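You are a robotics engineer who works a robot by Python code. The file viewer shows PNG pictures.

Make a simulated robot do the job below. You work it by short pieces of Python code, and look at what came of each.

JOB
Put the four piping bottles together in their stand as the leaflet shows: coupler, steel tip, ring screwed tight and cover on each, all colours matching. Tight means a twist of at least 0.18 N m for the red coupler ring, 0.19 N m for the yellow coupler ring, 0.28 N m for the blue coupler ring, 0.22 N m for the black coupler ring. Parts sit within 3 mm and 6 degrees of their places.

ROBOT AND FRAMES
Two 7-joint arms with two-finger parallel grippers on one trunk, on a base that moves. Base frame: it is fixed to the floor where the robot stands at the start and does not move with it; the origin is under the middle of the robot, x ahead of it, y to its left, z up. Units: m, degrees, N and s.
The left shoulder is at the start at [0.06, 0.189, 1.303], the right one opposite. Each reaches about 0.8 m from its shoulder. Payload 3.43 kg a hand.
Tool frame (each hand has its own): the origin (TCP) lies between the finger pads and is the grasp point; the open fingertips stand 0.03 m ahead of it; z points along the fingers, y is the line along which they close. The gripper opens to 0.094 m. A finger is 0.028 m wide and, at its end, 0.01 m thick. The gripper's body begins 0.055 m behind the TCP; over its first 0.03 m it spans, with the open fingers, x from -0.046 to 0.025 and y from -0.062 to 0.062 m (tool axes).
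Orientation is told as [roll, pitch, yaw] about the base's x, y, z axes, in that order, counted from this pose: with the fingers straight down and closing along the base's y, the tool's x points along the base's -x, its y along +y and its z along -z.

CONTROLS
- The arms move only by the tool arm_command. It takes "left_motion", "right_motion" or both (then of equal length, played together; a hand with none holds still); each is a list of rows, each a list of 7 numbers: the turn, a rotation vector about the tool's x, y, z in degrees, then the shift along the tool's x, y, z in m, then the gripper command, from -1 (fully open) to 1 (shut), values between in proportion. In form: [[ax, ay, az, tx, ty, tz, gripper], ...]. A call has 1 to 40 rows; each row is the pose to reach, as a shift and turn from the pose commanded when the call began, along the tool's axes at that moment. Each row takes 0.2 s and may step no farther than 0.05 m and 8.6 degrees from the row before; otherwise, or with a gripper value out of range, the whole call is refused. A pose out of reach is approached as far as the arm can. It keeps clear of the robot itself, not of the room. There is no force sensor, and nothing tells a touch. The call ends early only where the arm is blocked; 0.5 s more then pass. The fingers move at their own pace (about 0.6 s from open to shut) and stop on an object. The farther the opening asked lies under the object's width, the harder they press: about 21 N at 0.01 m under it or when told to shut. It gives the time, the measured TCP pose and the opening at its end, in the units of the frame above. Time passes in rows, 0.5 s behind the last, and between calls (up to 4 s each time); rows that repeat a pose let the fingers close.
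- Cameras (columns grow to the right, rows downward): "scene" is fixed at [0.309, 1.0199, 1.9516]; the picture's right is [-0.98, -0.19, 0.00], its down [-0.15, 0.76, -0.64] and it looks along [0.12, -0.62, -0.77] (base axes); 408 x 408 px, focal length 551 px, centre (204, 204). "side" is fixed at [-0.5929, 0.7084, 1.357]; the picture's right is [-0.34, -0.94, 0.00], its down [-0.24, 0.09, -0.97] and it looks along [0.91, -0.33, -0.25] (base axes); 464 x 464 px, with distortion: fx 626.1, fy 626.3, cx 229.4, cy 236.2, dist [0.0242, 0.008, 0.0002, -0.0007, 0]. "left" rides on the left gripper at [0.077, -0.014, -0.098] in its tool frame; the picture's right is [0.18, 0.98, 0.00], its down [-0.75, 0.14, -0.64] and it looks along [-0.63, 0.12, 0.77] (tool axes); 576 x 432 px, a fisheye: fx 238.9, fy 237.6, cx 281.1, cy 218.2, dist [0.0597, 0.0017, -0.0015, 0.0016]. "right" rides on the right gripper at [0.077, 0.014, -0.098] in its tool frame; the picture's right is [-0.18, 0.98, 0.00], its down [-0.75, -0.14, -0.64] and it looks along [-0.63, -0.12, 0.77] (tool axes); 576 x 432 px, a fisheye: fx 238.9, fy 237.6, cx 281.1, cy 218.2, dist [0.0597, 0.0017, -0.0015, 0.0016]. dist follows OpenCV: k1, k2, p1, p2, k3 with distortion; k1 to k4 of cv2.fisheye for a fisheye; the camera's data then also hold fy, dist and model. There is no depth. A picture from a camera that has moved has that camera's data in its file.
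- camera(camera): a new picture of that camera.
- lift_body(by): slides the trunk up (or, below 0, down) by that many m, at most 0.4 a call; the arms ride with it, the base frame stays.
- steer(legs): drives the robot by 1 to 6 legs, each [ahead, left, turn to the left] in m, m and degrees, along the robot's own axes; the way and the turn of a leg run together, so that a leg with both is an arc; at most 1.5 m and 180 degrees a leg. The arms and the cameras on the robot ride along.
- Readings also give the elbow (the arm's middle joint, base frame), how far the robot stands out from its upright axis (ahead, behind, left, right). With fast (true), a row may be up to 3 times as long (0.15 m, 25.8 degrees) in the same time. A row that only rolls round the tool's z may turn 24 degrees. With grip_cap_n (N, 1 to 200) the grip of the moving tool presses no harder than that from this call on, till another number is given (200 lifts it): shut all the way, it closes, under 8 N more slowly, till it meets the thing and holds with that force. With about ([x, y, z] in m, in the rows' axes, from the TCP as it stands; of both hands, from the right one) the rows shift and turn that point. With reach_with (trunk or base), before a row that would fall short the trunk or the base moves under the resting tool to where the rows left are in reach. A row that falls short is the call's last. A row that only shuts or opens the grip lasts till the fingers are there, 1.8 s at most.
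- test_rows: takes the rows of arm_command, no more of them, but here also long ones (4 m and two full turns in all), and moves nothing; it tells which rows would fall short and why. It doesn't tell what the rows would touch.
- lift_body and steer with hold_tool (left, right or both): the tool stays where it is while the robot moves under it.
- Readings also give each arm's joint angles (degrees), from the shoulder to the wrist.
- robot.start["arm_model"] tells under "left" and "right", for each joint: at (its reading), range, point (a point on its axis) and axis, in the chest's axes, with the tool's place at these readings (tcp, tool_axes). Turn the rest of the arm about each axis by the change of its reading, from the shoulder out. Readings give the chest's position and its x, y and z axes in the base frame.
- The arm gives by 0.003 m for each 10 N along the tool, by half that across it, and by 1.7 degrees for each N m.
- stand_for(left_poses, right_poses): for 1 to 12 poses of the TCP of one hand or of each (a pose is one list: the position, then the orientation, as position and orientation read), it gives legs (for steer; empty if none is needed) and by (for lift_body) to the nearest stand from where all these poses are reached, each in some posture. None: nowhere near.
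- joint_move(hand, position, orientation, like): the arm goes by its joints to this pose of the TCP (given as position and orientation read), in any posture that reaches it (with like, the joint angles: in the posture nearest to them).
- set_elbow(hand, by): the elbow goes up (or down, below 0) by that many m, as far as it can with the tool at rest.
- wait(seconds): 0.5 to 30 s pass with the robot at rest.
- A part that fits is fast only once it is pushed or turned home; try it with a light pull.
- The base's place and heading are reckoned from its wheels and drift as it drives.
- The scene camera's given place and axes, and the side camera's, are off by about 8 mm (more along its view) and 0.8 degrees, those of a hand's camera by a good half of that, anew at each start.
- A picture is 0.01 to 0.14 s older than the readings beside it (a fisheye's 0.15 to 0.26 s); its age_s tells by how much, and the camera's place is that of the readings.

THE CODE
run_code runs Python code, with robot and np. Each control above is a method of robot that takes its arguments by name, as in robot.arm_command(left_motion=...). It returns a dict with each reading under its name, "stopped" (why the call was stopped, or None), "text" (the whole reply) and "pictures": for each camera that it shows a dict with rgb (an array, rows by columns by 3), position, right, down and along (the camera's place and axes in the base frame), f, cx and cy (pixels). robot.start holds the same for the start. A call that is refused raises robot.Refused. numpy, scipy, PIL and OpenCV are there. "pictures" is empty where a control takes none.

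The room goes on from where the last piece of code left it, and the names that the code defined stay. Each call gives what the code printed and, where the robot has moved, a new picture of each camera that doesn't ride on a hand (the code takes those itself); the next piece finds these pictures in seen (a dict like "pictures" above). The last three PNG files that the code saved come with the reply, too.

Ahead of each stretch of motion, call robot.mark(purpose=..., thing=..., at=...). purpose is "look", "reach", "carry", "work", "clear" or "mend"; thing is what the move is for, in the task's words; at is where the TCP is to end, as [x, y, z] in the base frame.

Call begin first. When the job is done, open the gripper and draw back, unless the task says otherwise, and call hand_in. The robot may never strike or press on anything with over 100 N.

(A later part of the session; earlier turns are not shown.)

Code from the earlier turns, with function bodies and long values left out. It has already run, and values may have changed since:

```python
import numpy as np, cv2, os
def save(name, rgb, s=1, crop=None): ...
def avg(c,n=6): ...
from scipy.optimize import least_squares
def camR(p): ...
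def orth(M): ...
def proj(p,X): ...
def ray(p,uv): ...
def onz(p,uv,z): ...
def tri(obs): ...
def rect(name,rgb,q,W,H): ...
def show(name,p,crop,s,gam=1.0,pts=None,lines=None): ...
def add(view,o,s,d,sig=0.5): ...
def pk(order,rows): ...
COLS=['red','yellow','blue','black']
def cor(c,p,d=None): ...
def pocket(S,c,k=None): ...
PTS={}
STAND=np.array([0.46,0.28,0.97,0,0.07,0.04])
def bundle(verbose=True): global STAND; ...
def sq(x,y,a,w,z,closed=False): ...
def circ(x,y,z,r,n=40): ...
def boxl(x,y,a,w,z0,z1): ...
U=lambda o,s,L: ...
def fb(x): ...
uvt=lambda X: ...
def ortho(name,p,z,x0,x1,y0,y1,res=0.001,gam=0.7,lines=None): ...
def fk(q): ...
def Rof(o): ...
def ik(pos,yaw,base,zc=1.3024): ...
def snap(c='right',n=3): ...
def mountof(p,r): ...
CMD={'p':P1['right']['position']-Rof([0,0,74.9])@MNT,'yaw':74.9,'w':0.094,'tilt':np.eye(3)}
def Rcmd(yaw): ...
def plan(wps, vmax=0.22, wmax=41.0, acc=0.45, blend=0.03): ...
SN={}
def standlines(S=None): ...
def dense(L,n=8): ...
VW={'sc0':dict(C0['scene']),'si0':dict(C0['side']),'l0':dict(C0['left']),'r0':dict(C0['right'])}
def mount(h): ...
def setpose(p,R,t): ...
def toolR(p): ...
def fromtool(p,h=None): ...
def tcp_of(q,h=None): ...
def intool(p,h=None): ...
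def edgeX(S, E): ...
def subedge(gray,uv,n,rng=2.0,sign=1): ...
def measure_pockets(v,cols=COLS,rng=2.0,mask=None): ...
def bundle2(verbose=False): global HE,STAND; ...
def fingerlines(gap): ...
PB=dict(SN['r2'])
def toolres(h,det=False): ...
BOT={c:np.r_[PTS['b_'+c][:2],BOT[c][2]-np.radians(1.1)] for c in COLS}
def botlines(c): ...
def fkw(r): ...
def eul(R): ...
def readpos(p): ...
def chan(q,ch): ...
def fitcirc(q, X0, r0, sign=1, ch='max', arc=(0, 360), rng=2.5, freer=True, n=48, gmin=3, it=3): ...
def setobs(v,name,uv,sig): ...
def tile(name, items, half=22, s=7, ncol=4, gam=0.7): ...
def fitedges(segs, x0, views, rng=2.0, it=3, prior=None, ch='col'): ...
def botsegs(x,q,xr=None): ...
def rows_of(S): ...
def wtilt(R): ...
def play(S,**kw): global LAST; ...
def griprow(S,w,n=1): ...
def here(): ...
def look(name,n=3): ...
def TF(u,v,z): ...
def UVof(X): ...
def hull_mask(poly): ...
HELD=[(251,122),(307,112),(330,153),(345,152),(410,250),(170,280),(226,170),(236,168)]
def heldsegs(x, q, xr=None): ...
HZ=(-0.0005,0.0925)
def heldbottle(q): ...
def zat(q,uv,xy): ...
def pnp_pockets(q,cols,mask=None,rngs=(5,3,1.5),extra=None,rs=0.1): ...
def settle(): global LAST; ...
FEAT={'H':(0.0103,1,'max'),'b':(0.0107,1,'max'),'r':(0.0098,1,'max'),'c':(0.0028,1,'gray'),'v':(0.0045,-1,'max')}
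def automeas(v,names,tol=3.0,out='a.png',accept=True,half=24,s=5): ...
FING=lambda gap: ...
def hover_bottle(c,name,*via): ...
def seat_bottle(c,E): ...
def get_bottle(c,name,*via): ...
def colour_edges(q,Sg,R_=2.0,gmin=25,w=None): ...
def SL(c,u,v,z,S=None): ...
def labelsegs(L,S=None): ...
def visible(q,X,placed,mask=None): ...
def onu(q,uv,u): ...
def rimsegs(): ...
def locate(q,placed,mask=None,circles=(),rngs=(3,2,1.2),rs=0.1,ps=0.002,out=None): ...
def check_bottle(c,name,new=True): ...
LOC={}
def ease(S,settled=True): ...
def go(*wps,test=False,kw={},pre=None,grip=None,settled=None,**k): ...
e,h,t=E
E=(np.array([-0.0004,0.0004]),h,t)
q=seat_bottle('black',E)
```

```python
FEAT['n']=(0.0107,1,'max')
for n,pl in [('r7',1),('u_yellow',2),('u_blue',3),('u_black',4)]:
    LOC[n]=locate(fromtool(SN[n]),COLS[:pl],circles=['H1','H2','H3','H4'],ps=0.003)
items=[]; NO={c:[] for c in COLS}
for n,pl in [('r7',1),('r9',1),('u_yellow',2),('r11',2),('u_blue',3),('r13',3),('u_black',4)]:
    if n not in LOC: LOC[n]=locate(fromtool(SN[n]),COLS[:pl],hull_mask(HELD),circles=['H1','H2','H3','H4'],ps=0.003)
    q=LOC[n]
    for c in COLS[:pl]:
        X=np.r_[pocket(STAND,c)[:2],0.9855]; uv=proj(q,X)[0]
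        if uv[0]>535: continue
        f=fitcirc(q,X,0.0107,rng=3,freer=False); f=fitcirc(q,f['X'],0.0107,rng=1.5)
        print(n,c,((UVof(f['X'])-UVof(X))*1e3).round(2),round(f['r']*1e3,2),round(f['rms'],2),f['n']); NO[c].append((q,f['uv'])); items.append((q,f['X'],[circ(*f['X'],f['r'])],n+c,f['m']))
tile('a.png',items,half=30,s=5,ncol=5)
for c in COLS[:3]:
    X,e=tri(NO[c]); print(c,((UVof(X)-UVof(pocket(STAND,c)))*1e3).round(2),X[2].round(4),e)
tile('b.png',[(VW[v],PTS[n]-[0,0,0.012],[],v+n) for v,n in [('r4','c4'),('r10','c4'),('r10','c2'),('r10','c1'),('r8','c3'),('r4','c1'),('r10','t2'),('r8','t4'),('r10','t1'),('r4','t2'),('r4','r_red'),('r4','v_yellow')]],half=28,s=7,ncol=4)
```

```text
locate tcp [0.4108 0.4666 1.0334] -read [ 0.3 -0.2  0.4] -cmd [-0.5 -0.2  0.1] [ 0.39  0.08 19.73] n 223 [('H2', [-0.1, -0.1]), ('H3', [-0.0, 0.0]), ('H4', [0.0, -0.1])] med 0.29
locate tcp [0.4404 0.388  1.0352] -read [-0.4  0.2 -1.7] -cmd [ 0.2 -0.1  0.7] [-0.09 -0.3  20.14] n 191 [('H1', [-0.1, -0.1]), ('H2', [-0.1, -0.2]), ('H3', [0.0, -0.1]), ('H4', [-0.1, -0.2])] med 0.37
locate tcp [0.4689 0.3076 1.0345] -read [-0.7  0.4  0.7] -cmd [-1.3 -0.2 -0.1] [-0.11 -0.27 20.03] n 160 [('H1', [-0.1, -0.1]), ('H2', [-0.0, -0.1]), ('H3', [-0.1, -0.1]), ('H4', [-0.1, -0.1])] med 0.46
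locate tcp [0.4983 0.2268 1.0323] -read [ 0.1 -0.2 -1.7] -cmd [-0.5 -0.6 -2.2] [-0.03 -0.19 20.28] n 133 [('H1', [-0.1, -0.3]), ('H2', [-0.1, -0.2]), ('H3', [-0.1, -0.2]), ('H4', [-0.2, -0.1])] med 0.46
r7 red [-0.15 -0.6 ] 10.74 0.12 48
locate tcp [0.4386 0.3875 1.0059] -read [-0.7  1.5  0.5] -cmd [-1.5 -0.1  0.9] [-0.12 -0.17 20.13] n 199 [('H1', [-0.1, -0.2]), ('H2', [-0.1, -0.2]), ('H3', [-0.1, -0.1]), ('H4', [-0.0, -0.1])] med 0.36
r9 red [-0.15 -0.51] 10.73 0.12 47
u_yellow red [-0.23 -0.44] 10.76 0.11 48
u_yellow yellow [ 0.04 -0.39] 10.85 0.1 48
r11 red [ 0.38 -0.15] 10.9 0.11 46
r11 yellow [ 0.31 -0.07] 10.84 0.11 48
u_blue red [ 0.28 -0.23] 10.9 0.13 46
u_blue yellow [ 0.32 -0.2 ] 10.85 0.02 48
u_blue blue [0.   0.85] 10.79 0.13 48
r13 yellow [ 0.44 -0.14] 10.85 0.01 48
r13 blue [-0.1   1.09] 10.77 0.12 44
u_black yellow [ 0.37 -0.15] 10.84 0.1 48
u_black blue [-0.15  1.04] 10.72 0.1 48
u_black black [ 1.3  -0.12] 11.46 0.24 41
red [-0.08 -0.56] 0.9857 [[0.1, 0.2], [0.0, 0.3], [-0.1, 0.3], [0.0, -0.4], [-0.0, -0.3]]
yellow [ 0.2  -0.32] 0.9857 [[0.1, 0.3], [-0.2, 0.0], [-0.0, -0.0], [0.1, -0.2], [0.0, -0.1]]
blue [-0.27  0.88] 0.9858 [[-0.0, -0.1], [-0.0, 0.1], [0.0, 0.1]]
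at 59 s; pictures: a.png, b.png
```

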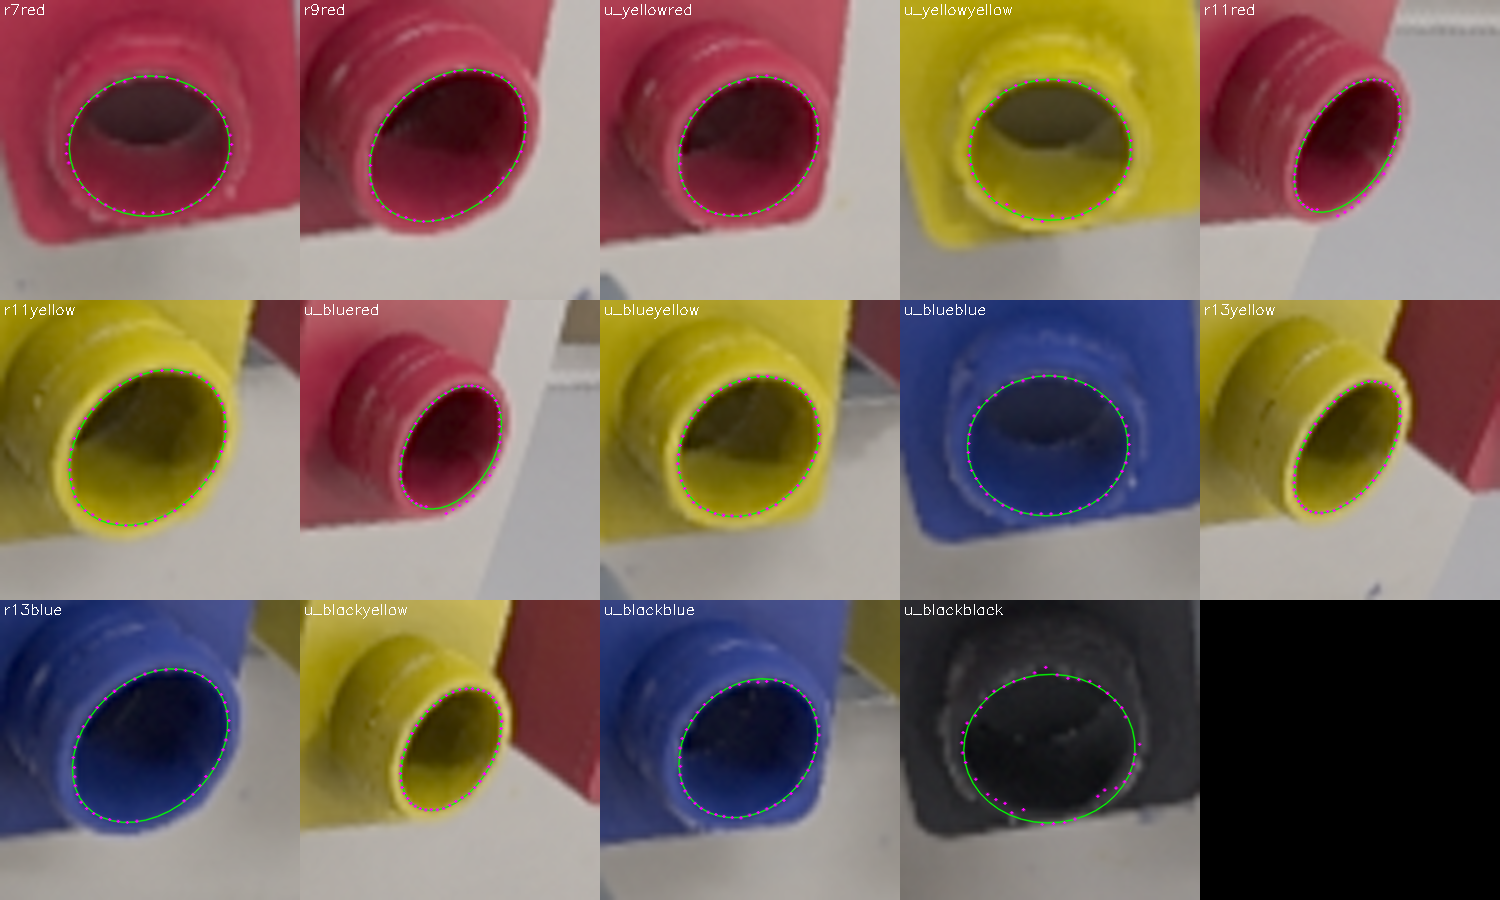

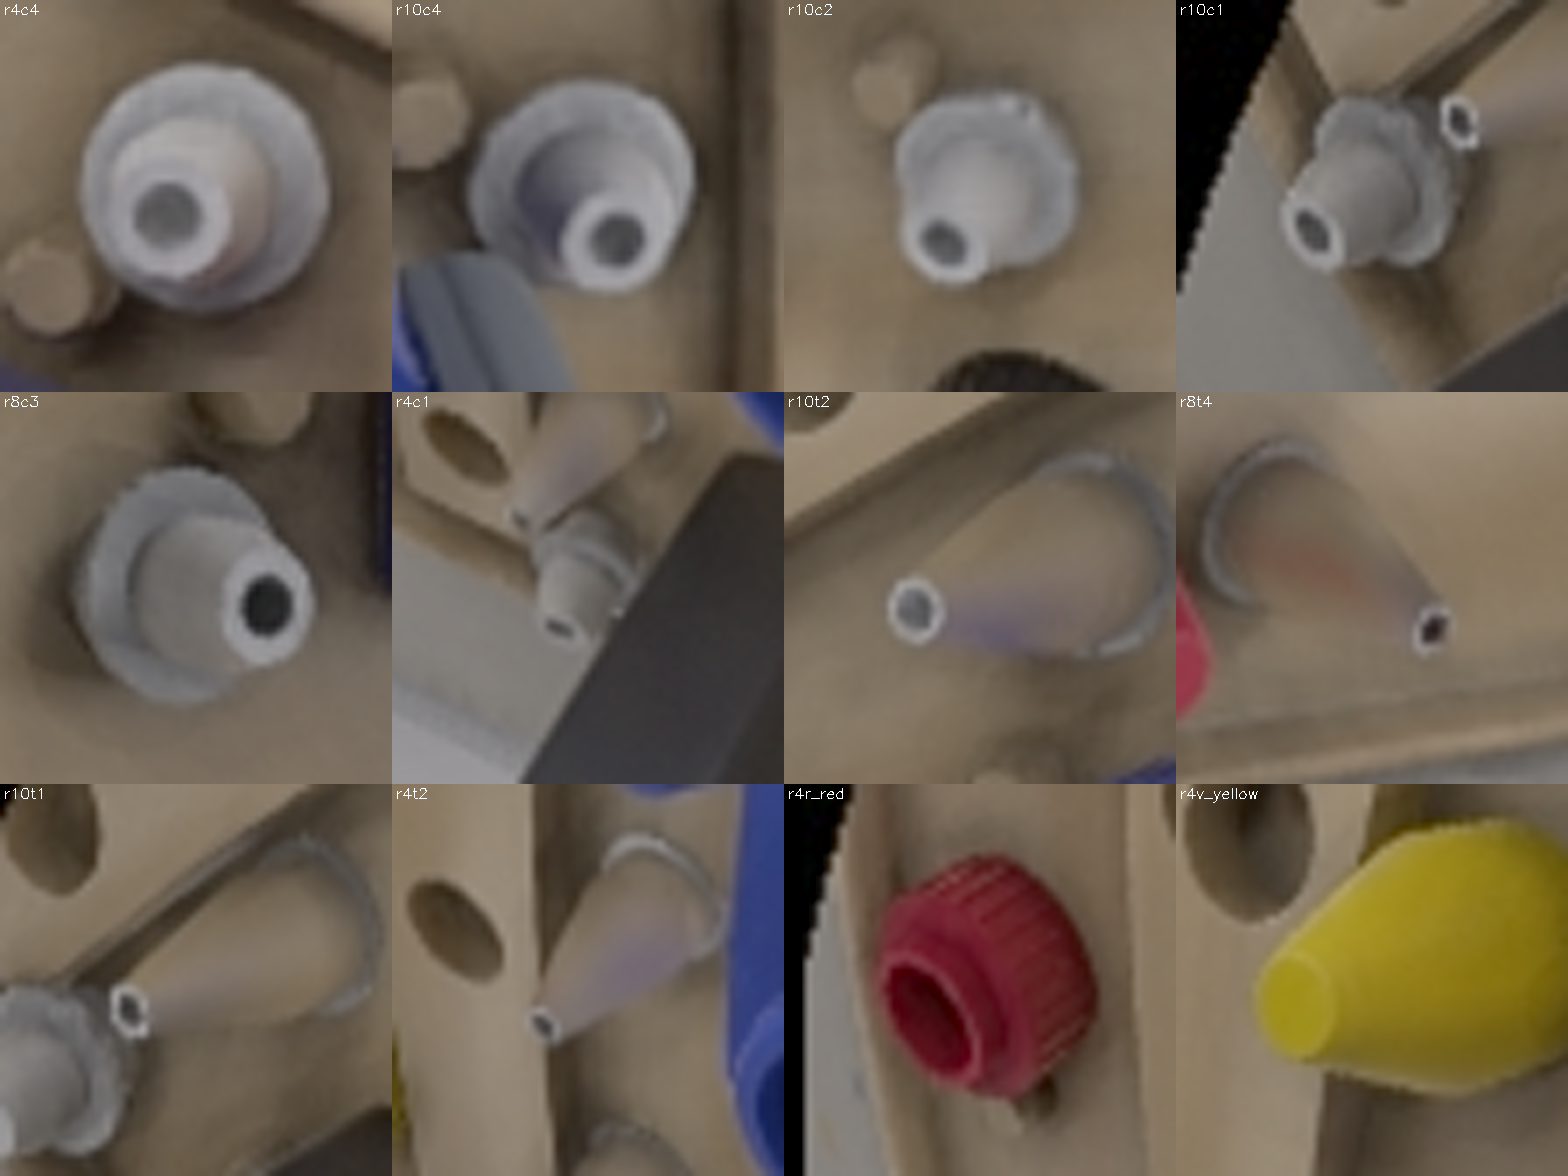

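```python
for c,d in zip(COLS,[(-0.1,-0.5),(0.2,-0.3),(-0.1,0.95),(0.0,-0.1)]): PTS['n_'+c]=pocket(STAND,c)*[1,1,0]+TF(d[0]*1e-3,d[1]*1e-3,0.9857)
def arcsegs(q,X,r,arc,n=48):
    a0=np.arctan2(*(q['position'][:2]-X[:2])[::-1]); arcs=arc if isinstance(arc,list) else [arc]
    k=a0+np.radians(np.concatenate([np.arange(a,b,360/n) for a,b in arcs])); P=lambda k:np.c_[X[0]+r*np.cos(k),X[1]+r*np.sin(k),np.full(len(k),X[2])]
    return np.stack([P(k),P(k+0.01)],1)
def fitprof(lst,r0,dz0,arc,fixz=False,rng=2.0):
    x=np.array([r0,dz0])
    for it in range(3):
        M=[colour_edges(VW[v],arcsegs(VW[v],PTS[n]+[0,0,x[1]],x[0],arc),rng if it==0 else 1.2,20) for v,n in lst]
        f=lambda y:np.concatenate([((proj(VW[v],arcsegs(VW[v],PTS[n]+[0,0,y[1]],y[0],arc)[:,0])-m)*nn).sum(1)[ok] for (v,n),(m,nn,ok) in zip(lst,M)]+[[(y[1]-dz0)/(1e-5 if fixz else 0.005)]])
        r=least_squares(f,x,loss='cauchy',f_scale=0.3,x_scale=1e-3); x=r.x
    print('r,dz',(x*1e3).round(2),'rms',np.sqrt(np.median(r.fun**2)).round(2),len(r.fun)); return x
CV=[('r4','c4'),('r10','c4'),('r10','c2'),('r8','c2'),('r8','c3'),('r12','c2'),('r12','c3'),('r12','c1'),('r10','c1')]
cp=[fitprof(CV,0.0058,0,(0,360),True),fitprof(CV,0.0085,-0.013,(-80,80)),fitprof(CV,0.0128,-0.014,(-110,110)),]
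TV=[('r8','t3'),('r12','t2'),('r10','t2'),('r8','t4'),('r10','t1'),('r4','t2'),('r12','t1'),('r10','t3')]
tp=[fitprof(TV,0.003,0,(0,360),True),fitprof(TV,0.0115,-0.033,(-90,90))]
RV=[('r12','r_blue'),('r12','r_yellow'),('r10','r_blue'),('r8','r_black'),('r12','r_black'),('r4','r_red'),('r3','r_red')]
rp=[fitprof(RV,0.0123,0,(-100,100),True),fitprof(RV,0.0185,-0.006,[(60,120),(-120,-60)]),fitprof(RV,0.0185,-0.021,(-70,70))]
VV=[('r4','v_yellow'),('r3','v_yellow'),('r10','v_blue'),('r8','v_red'),('r3','v_blue'),('r12','v_red')]
vp=[fitprof(VV,0.0056,0,(0,360),True),fitprof(VV,0.016,-0.035,(-70,70))]
cl=lambda X,pr:[circ(X[0],X[1],X[2]+z,r) for r,z in pr]
tile('a.png',[(VW[v],PTS[n]-[0,0,0.012],cl(PTS[n],cp+[(0.0103,-0.0238)]),v+n) for v,n in [CV[0],CV[1],CV[2],CV[8]]]+[(VW[v],PTS[n]-[0,0,0.016],cl(PTS[n],tp),v+n) for v,n in TV[2:6]]+[(VW[v],PTS[n]-[0,0,0.01],cl(PTS[n],rp),v+n) for v,n in [RV[0],RV[1],RV[2],RV[5]]]+[(VW[v],PTS[n]-[0,0,0.018],cl(PTS[n],vp),v+n) for v,n in VV[:4]],half=32,s=6,ncol=4)
```

```text
r,dz [5.99 0.  ] rms 0.14 392
r,dz [  8.01 -14.33] rms 0.23 152
r,dz [ 13.  -14.4] rms 0.2 234
r,dz [2.07 0.  ] rms 0.2 323
r,dz [ 11.62 -34.46] rms 0.23 176
r,dz [12.45 -0.  ] rms 0.14 156
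r,dz [18.73 -6.98] rms 0.15 105
r,dz [ 18.31 -21.78] rms 0.11 125
r,dz [ 5.72 -0.  ] rms 0.28 231
r,dz [ 14.4  -37.73] rms 0.35 108
at 59 s; pictures: a.png
```

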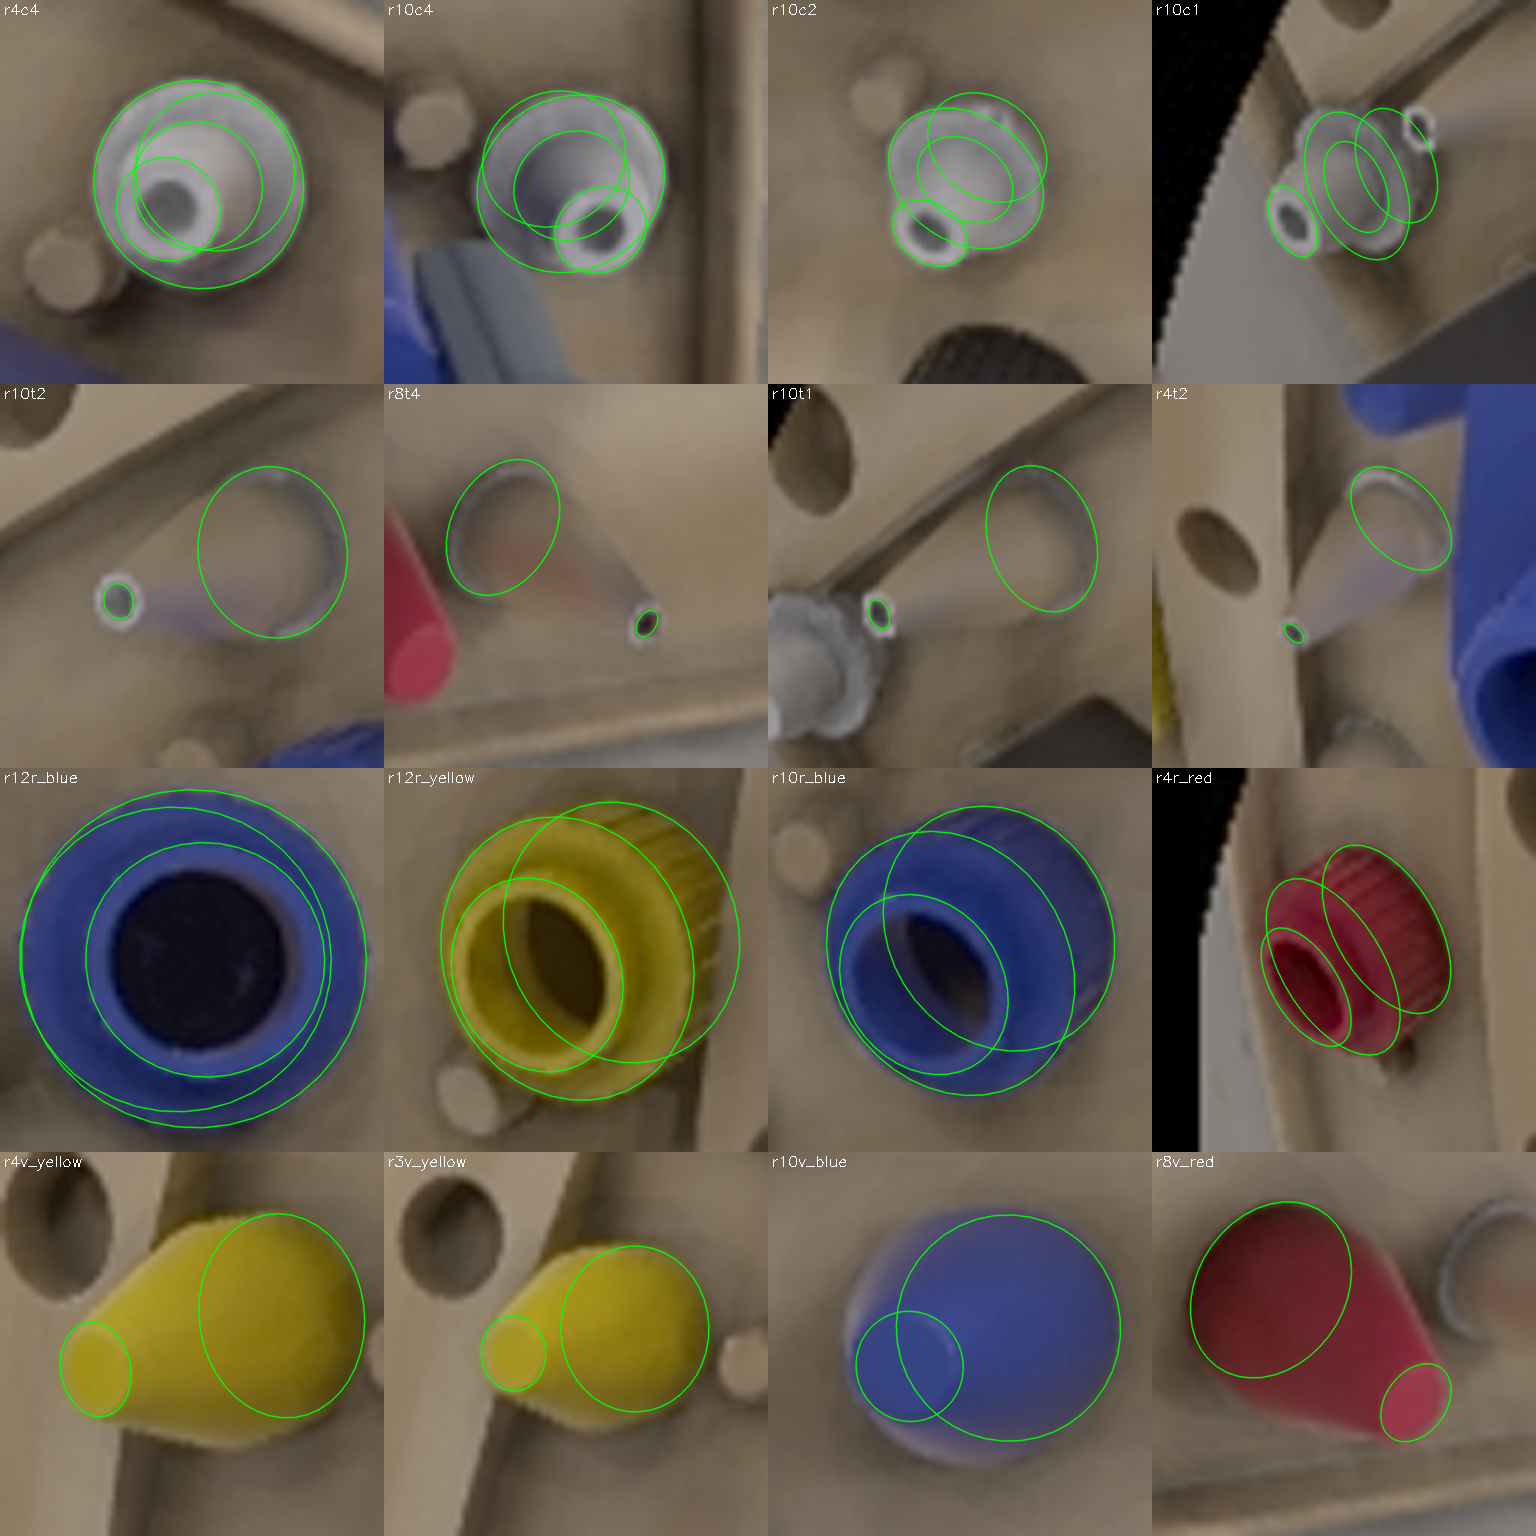

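```python
h2=lambda *uv:np.array(uv)/2
print(tri([(VW['r8'],h2(739,67)),(VW['r12'],h2(725,183)),(VW['r10'],h2(306,345))]))
print(tri([(VW['r4'],h2(391,211)),(VW['r10'],h2(663,267))]))
print(tri([(VW['r4'],h2(250,147)),(VW['r10'],h2(639,97))]))
zp=0.8735
PEG=[onz(VW[v],h2(*uv),zp)[0] for v,uv in [('r8',(739,67)),('r8',(931,60)),('r8',(510,113)),('r10',(663,267)),('r10',(639,97)),('r12',(561,115)),('r12',(255,46)),('r12',(238,243))]]+[onz(LOC['u_black'],h2(*uv),zp)[0] for uv in [(343,212),(233,252),(168,428)]]
for p in PEG: print(p.round(4),UVof(p).round(3))
q=LOC['u_black']
TRAY=[UVof(onz(q,h2(*uv),0.8735)[0]) for uv in [(392,138),(55,297)]]+[UVof(onz(VW['r8'],h2(1078,303),0.8735)[0]),UVof(onz(VW['r10'],h2(255,527),0.8735)[0])]; print(np.round(TRAY,3))
BAR=[UVof(onz(q,h2(*uv),0.8745)[0]) for uv in [(406,263),(416,316),(101,364),(114,396)]]; print(np.round(BAR,3))
for n in PTS:
    if n[0] in 'ctrv': print(n,UVof(PTS[n]).round(4),PTS[n][2].round(4))
q=dict(seen['scene']); q=setpose(q,camR(VW['sc0']),VW['sc0']['position'])
ortho('a.png',q,0.8735,0.43,0.9,-0.2,0.3,res=0.0005,lines=[circ(*p,0.005) for p in PEG])
```

```text
(array([0.72275248, 0.01237118, 0.87203421]), [[0.4, 0.2], [0.8, 0.8], [-0.2, -1.0]])
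(array([0.66840823, 0.16291288, 0.87450794]), [[0.0, 0.0], [0.0, -0.0]])
(array([0.60809795, 0.14098627, 0.87241749]), [[0.0, 0.0], [0.0, -0.0]])
[0.7229 0.0116 0.8735] [ 0.683 -0.238]
[0.6963 0.0851 0.8735] [ 0.683 -0.16 ]
[ 0.7502 -0.0628  0.8735] [ 0.683 -0.317]
[0.6687 0.1632 0.8735] [ 0.684 -0.077]
[0.6081 0.1408 0.8735] [ 0.619 -0.077]
[ 0.6618 -0.0092  0.8735] [ 0.618 -0.236]
[ 0.5548 -0.0486  0.8735] [ 0.504 -0.236]
[ 0.5812 -0.1235  0.8735] [ 0.503 -0.316]
[0.4992 0.1025 0.8735] [ 0.504 -0.075]
[0.5268 0.0269 0.8735] [ 0.504 -0.156]
[ 0.6857 -0.083   0.8735] [ 0.615 -0.314]
[[ 0.474 -0.036]
 [ 0.475 -0.345]
 [ 0.802 -0.038]
 [ 0.798 -0.357]]
[[ 0.542 -0.05 ]
 [ 0.575 -0.055]
 [ 0.541 -0.339]
 [ 0.571 -0.351]]
c1 [ 0.5882 -0.3395] 0.8902
c2 [ 0.6987 -0.2281] 0.8893
c4 [ 0.6948 -0.0593] 0.8889
r_black [ 0.7493 -0.2506] 0.8868
r_blue [ 0.6399 -0.2181] 0.8873
r_red [ 0.5041 -0.2076] 0.8869
r_yellow [ 0.5214 -0.2914] 0.887
t1 [ 0.5903 -0.2887] 0.8994
t2 [ 0.596  -0.2168] 0.8991
t3 [ 0.6964 -0.2883] 0.8992
v_black [ 0.4954 -0.1125] 0.901
v_blue [ 0.6154 -0.1563] 0.9008
v_red [ 0.7721 -0.1746] 0.9017
v_yellow [ 0.5932 -0.082 ] 0.9018
c3 [ 0.7052 -0.1703] 0.8893
t4 [ 0.7721 -0.1323] 0.899
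at 59 s; pictures: a.png
```

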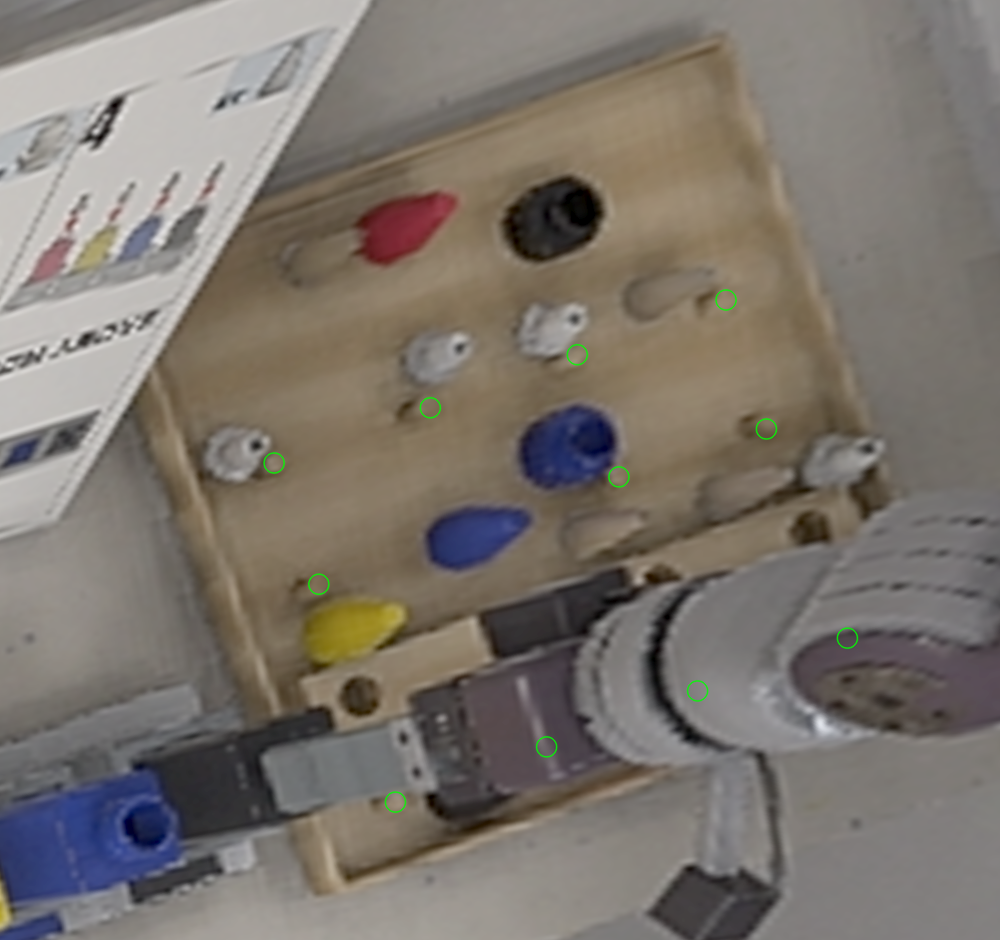

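```python
def handmask(gap,held=None):
    qt=intool(PB); polys=[]
    for s in (1,-1):
        y=gap/2
        for pts in ([[x,s*yy,z] for x in(-0.014,0.014) for yy in (y,y+0.01) for z in np.linspace(0.0,0.03,3)],[[x,s*yy,z] for x in(-0.016,0.016) for yy in (y-0.002,y+0.018) for z in np.linspace(-0.055,0.006,5)]):
            polys.append(cv2.convexHull(np.float32(proj(qt,pts))).reshape(-1,2))
    polys.append(np.array([(141,280),(290,267),(443,245),(480,300),(480,432),(100,432),(120,330)]))
    if held is not None: polys.append(cv2.convexHull(np.float32(proj(qt,np.vstack([circ(0,0,z,r) for r,z in held])))).reshape(-1,2))
    ms=[hull_mask(p) for p in polys]; return lambda uv:np.all([m(uv) for m in ms],0)
FEAT['t']=(0.0019,1,'gray'); FEAT['r']=(0.0101,1,'max'); FEAT['H']=(0.0102,1,'max'); FEAT['c']=(0.0032,1,'gray')
ONTRAY=['H1','H2','H3','H4','c1','c2','c3','c4','t1','t2','t3','t4','r_red','r_yellow','r_blue','r_black']
def hover_part(n,name,yaw,w,*via,dz=0.012,thing=None,ztcp=0.906):
    X=PTS[n]; robot.mark(purpose='reach',thing=thing,at=[float(X[0]),float(X[1]),float(ztcp)])
    H=np.r_[X[:2],X[2]+dz+0.03]
    go(*via,dict(p=H+[0,0,0.03],yaw=yaw,w=w,b=0.03),dict(p=H,v=0.12))
    return see_part(n,name)
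def see_part(n,name,new=True):
    q=look(name) if new else fromtool(SN[name])
    q=locate(q,COLS,handmask(CMD['w']),circles=[k for k in ONTRAY if k!=n],rngs=(4,2.5,1.5),ps=0.0015); LOC[name]=q
    r0,sg,ch=FEAT[n[0]]; f=fitcirc(q,PTS[n],r0,sign=sg,ch=ch,rng=2.5,freer=False); f=fitcirc(q,f['X'],r0,sign=sg,ch=ch,rng=1.5)
    t,Rt=tcp_of(q); print(n,'moved',((f['X']-PTS[n])*1e3).round(2),'r',round(f['r']*1e3,2),'rms',round(f['rms'],2),'in tool',((f['X']-t)@Rt*1e3).round(2))
    tile('a.png',[(q,f['X']-[0,0,0.012],cl(f['X'],PROF[n[0]]),n,f['m'])],half=60,s=7,ncol=1)
    return f['X'],t
PROF={'c':[(0.006,0),(0.013,-0.0143)],'t':[(0.003,0),(0.0116,-0.0338)],'r':[(0.0124,0),(0.0185,-0.0063),(0.0185,-0.0218)],'v':[(0.0057,0),(0.0148,-0.036)]}
CMD['p']=tcp_of(LOC['u_black'])[0]*[1,1,0]+[0,0,1.0342]
SY=np.degrees(STAND[3])
G=hover_part('c4','h_c4',SY,0.032,dict(p=TF(0.62,-0.015,1.02),w=0.04),thing='coupler')
save('b.png',SN['h_c4']['rgb'],2)
```

```text
t 61.3 cmd [0.6728 0.1833 0.9309] 20.1 err [-0.3 -0.9 -1.8] tilt [-0.28 -0.1 ] yaw 20.2 gap 0.0323 q [43.6, 55.5, 28.2, 77.1, -0.8, 19.1, 11.9] stop None
h_c4 read-cmd [ 0.8 -0.8 -1.8] tilt [-0.23 -0.06] yaw 20.19
locate tcp [0.6733 0.1815 0.9306] -read [-0.3 -1.   1.4] -cmd [ 0.5 -1.8 -0.4] [-0.22  0.05 20.17] n 0 [('c2', [-0.0, -0.0]), ('c3', [-0.0, 0.1]), ('t3', [-0.1, 0.0]), ('r_blue', [-0.0, -0.0]), ('r_black', [0.6, -0.7])] med 0.24
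c4 moved [-0.01 -0.09  0.  ] r 3.16 rms 0.14 in tool [-0.16  1.95 41.64]
at 61 s; pictures: scene, side, a.png, b.png
```

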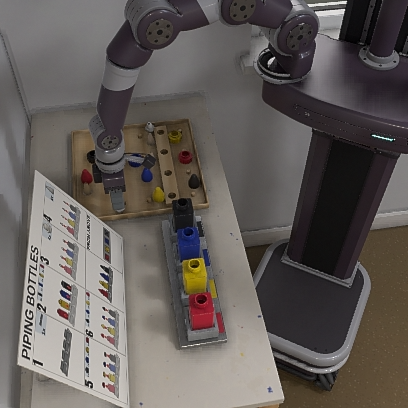

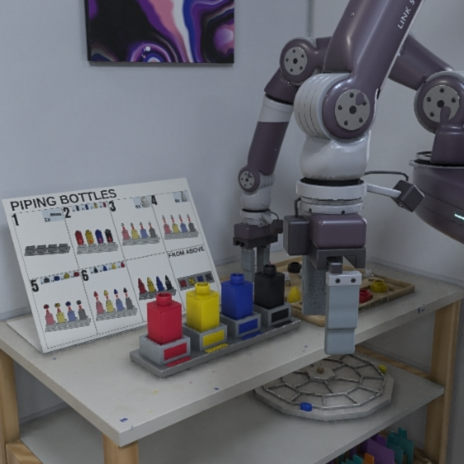

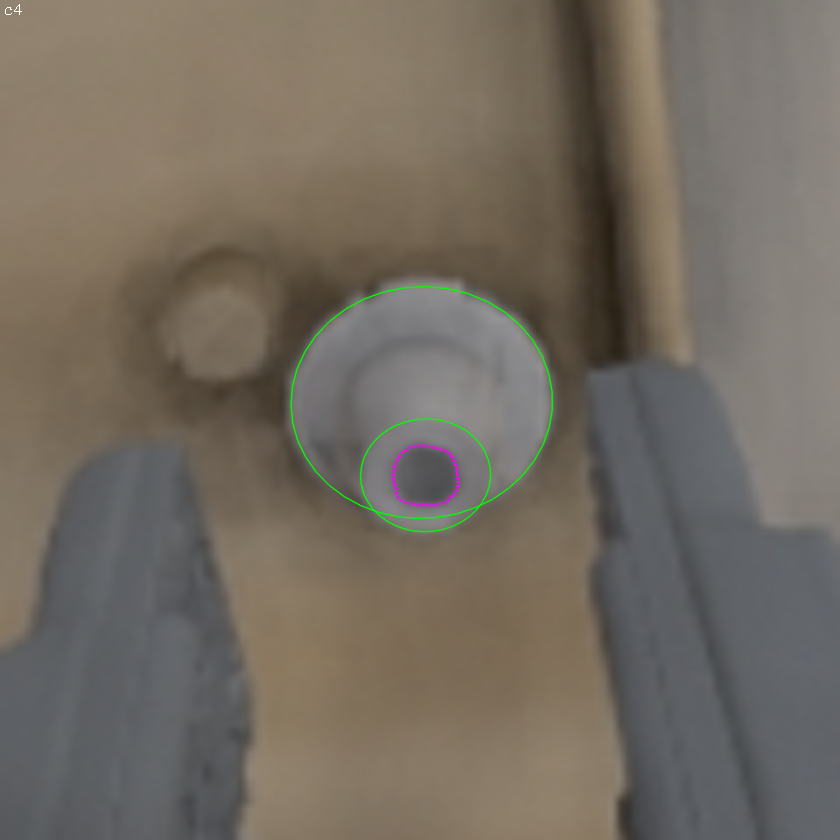

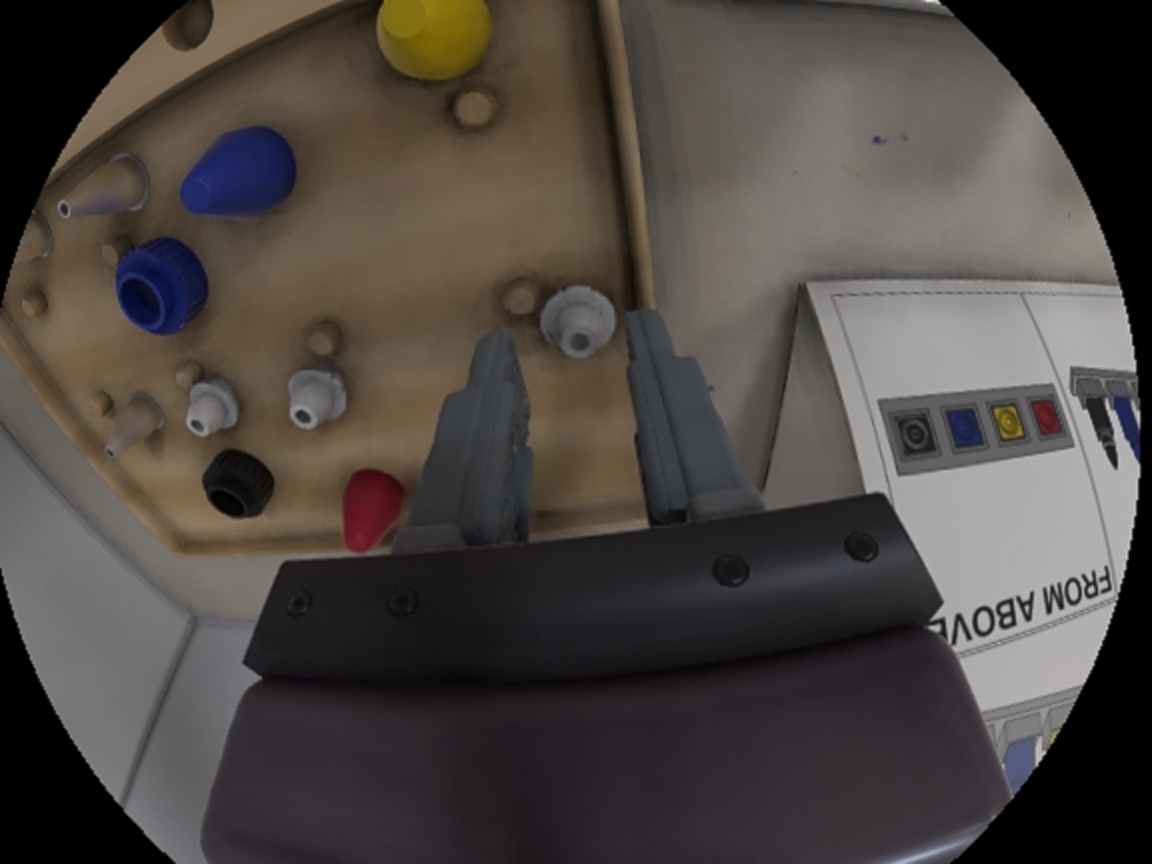

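```python
def grasp_part(n,G,dtip,wopen,wclose,name,kw={}):
    X,t=G; CMD['p']=t.copy(); P_=np.r_[X[:2],X[2]-dtip+0.03]
    go(dict(p=np.r_[P_[:2],X[2]+0.032],b=0.004,v=0.08),dict(p=P_,w=wopen,v=0.08),grip=wclose,kw=kw)
    if n in ONTRAY: ONTRAY.remove(n)
    q=look(name); q=locate(q,COLS,handmask(LAST['right_finger_gap'],[(0.02,0.02),(0.02,0.04)]),circles=ONTRAY,rngs=(3,2,1.5),ps=0.0015); LOC[name]=q
    t,Rt=tcp_of(q); Xt=(X-t)@Rt; print('expected top in tool',(Xt*1e3).round(2)); return Xt
def held_coupler(q,ztop):
    qt=intool(q); f=fitcirc(qt,np.array([0,0,ztop]),0.0032,ch='gray',rng=3,freer=False); f=fitcirc(qt,f['X'],0.0032,ch='gray',rng=1.5)
    def sg(x,q,xr=None): return arcsegs(q,np.array([x[0],x[1],ztop+0.0146]),0.013,[(-48,-18),(18,48)],n=90)
    x,rms,m=fitedges(sg,f['X'][:2],[qt],prior=lambda y:np.array([(y[1]-f['X'][1])/0.001*0.5]))
    print('coupler top',(f['X']*1e3).round(2),round(f['r']*1e3,2),'flange',(x*1e3).round(2),round(rms,2))
    return f['X'],np.r_[x,ztop+0.0146],np.vstack([f['m'],m[0]])
Xt=grasp_part('c4',G,0.0129,0.028,0.003,'g_c4')
a,b,m=held_coupler(LOC['g_c4'],Xt[2])
tile('a.png',[(intool(LOC['g_c4']),b,[circ(*a,0.006),circ(*b,0.013)],'c4',m),(intool(LOC['g_c4']),b,[],'c4')],half=45,s=8,ncol=2)
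```

```text
t 62.9 cmd [0.6728 0.1832 0.906 ] 20.1 err [1.2 1.9 2.4] tilt [0.32 0.01] yaw 20.1 gap 0.0157 q [43.7, 59.8, 27.9, 73.8, 1.0, 18.3, 10.1] stop None
g_c4 read-cmd [1.7 2.5 2.2] tilt [ 0.21 -0.09] yaw 20.25
locate tcp [0.6739 0.1846 0.9078] -read [-0.5 -1.1 -0.4] -cmd [1.2 1.4 1.8] [ 0.28 -0.15 20.21] n 0 [('c2', [0.0, -0.1]), ('c3', [-0.0, 0.3]), ('t3', [0.1, -0.1]), ('r_blue', [-0.1, -0.0])] med 0.44
expected top in tool [ 1.62 -0.99 18.86]
coupler top [ 2.11 -0.05 18.86] 2.63 flange [1.9  0.54] 0.22
at 63 s; pictures: scene, side, a.png
```

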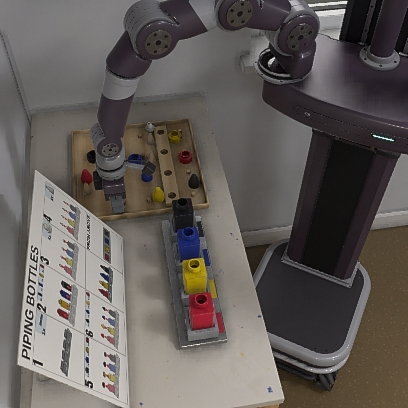

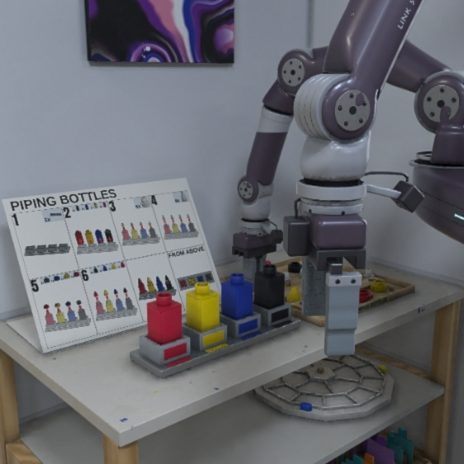

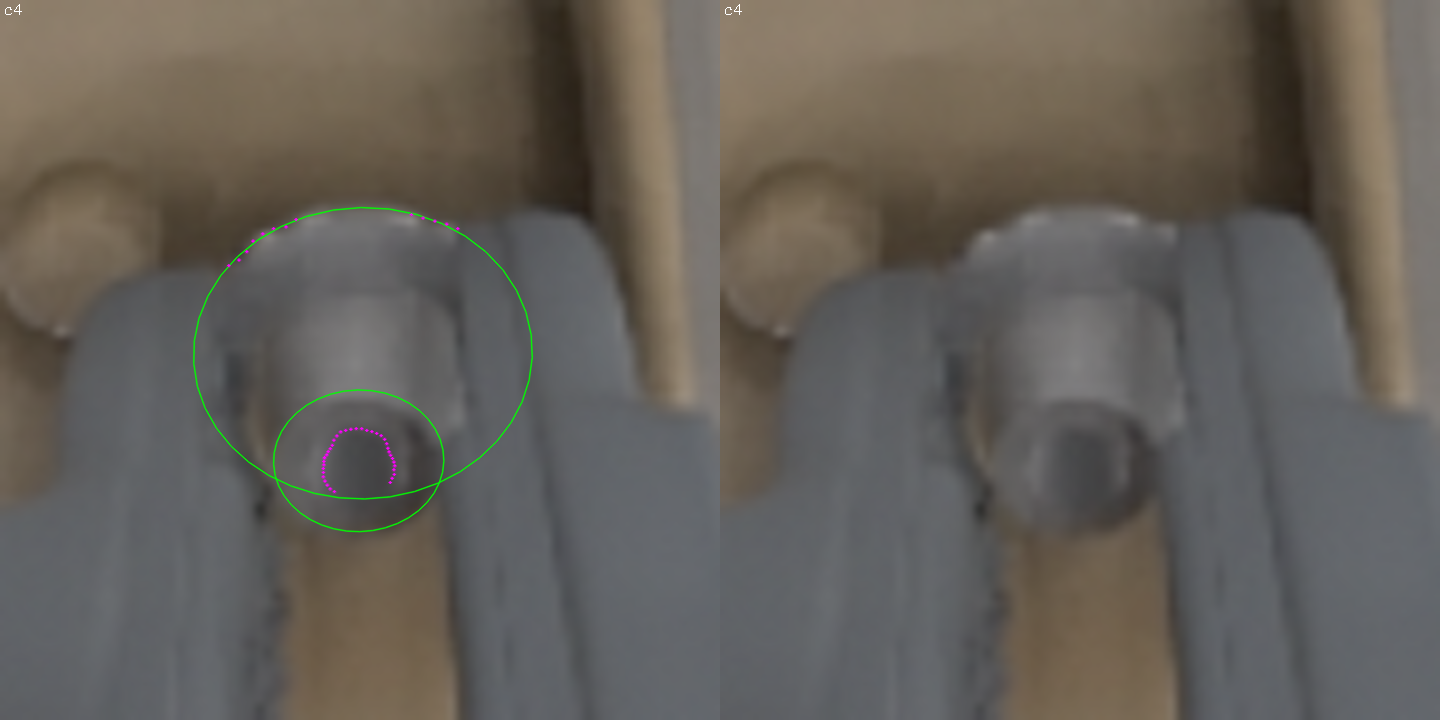

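```python
print(tri([(LOC['u_black'],h2(396,134)),(VW['r2'],np.array([30,35])+np.array([848,68])/5),(VW['r1'],np.array([40,20])+np.array([583,254])/5),(VW['l0'],np.array([50,125])+np.array([832,55])/6)]))
print(tri([(VW['r3'],h2(694,238)),(VW['r4'],h2(721,273)),(VW['r8'],h2(1080,308)),(VW['r2'],np.array([30,35])+np.array([1062,990])/5)]))
print(tri([(VW['r4'],h2(391,211)),(VW['r10'],h2(663,267)),(LOC['h_c4'],h2(521,300)),(VW['r3'],h2(441,176))]))
print(LAST['text'])
save('a.png',SN['g_c4']['rgb'],2)
show('b.png',seen['scene'],(95,170,150,225),14,0.7)
```

```text
(array([0.45600525, 0.12910902, 0.86569933]), [[-0.1, -0.3], [0.3, 0.4], [-0.4, 0.2], [-0.2, -0.6]])
(array([0.76881073, 0.24427927, 0.8741525 ]), [[-0.2, -0.7], [-1.0, 0.3], [-0.1, 0.6], [0.2, 0.2]])
(array([0.66825373, 0.16277207, 0.87395889]), [[-0.0, -0.2], [-0.2, -0.5], [0.5, 0.5], [-0.1, 0.3]])
clock: 62.9
left_position: [-0.0375, 0.4048, 1.1172]
left_orientation: [0.0, 0.0, 74.9]
left_finger_gap: 0.094
left_joint angles: [13.4, 18.5, 25.1, 109.2, 0.0, 27.2, -13.5]
left_elbow: [-0.0426, 0.2517, 1.5477]
right_position: [0.674, 0.1851, 0.9084]
right_orientation: [0.3, -0.1, 20.1]
right_finger_gap: 0.0157
right_joint angles: [43.7, 59.8, 27.9, 73.8, 1.0, 18.3, 10.1]
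right_elbow: [0.5731, 0.1184, 1.3577]
right joints allow a turn about the tool's z of: [160.0, -180.0]
trunk travel left (down, up): [-0.879, 0.111]
robot x, y, heading: [0.1193, -0.0454, 74.9]
stands out: [0.441, 0.257, 0.33, 0.53]
chest position: [0.1203, -0.0411, 1.3072]
chest axes: [[0.2606, 0.9654, -0.0016], [-0.9654, 0.2606, -0.0001], [0.0004, 0.0016, 1.0]]
at 63 s; pictures: a.png, b.png
```

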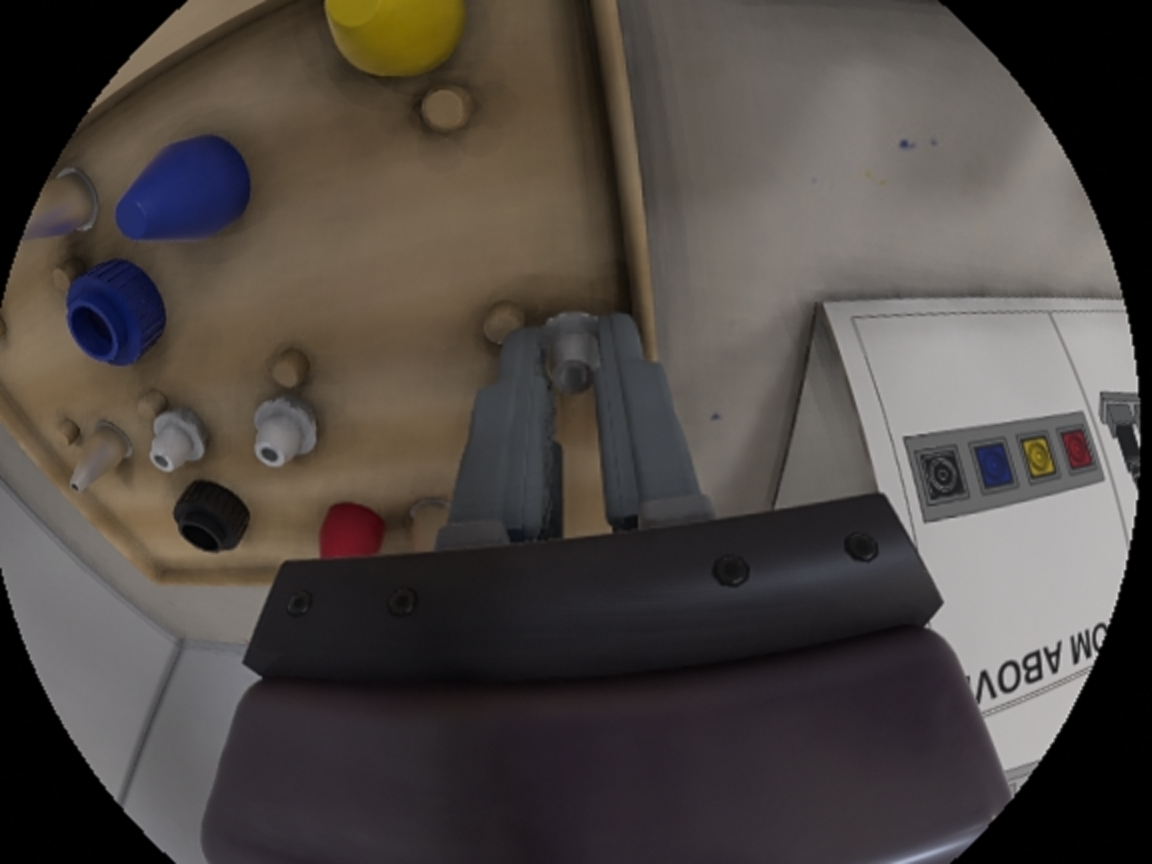

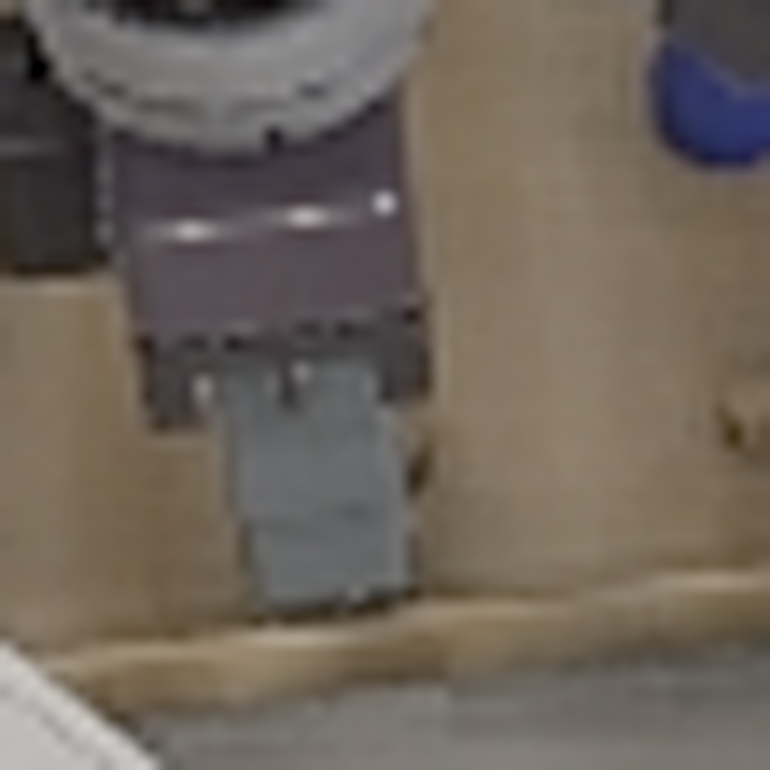

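```python
NECKS=['n_red','n_yellow','n_blue']
def hover_on(c,name,off,zb,gapz,*via,yaw=None,thing=None,zend=None,up=0.02):
    yaw=SY if yaw is None else yaw
    tgt=PTS['n_'+c]+[0,0,gapz]-Rcmd(yaw)@np.r_[off[:2],zb]
    robot.mark(purpose='carry',thing=thing,at=[float(tgt[0]),float(tgt[1]),float(tgt[2]-zend)])
    go(*via,dict(p=tgt+[0,0,up],yaw=yaw,b=0.025),dict(p=tgt,v=0.08))
    return look(name)
def loc_stand(name,held,circles):
    q=locate(fromtool(SN[name]),COLS,handmask(SN[name]['read']['right_finger_gap'],held),circles=circles+['H1','H2','H3','H4'],rngs=(3.5,2,1.2),ps=0.002); LOC[name]=q; return q
CMD['p']=tcp_of(LOC['g_c4'])[0]-[0.0005,0.0005,0.001]
ZC=Xt[2]
q=hover_on('red','p_red',np.array([0.002,0.0002]),ZC+0.0237,0.004,dict(d=[0,0,0.08],b=0.04),dict(p=TF(0.635,0.08,1.055),b=0.08),thing='coupler',zend=0.012)
HC=[(0.008,0.017),(0.014,0.035),(0.011,0.043)]
q=loc_stand('p_red',HC,['n_yellow','n_blue'])
a,b,m=held_coupler(q,ZC)
t,Rt=tcp_of(q); N=(PTS['n_red']-t)@Rt; print('neck in tool',(N*1e3).round(2))
qt=intool(q)
tile('a.png',[(qt,b,[circ(*a,0.006),circ(*b,0.013),(circ(*N,0.0107),(255,255,0)),(circ(*N,0.0127),(255,255,0)),(circ(b[0],b[1],ZC+0.0237,0.010),(0,255,255))],'c4',m),(qt,b,[],'c4')],half=45,s=8,ncol=2)
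show('b.png',snap('side'),(135,255,200,330),12,0.8)
```

```text
t 66.7 cmd [0.4133 0.4678 1.0323] 20.1 err [-2.8  0.1 -1.5] tilt [ 0.13 -0.06] yaw 20.3 gap 0.0157 q [-4.4, 57.0, 15.6, 63.4, 0.1, 43.8, 59.1] stop None
p_red read-cmd [-1.9  0.7 -1.1] tilt [ 0.24 -0.01] yaw 20.3
locate tcp [0.4119 0.4693 1.0338] -read [0.5 0.8 2.6] -cmd [-1.3  1.5  1.5] [ 1.200e-01 -2.000e-02  2.025e+01] n 138 [('n_yellow', [0.2, -0.0]), ('n_blue', [0.1, 0.2]), ('H2', [-0.0, -0.0]), ('H3', [0.0, -0.1])] med 0.45
coupler top [ 1.49 -0.32 18.86] 3.33 flange [2.02 0.24] 0.1
neck in tool [ 1.3  -1.8  48.09]
at 67 s; pictures: scene, side, a.png, b.png
```

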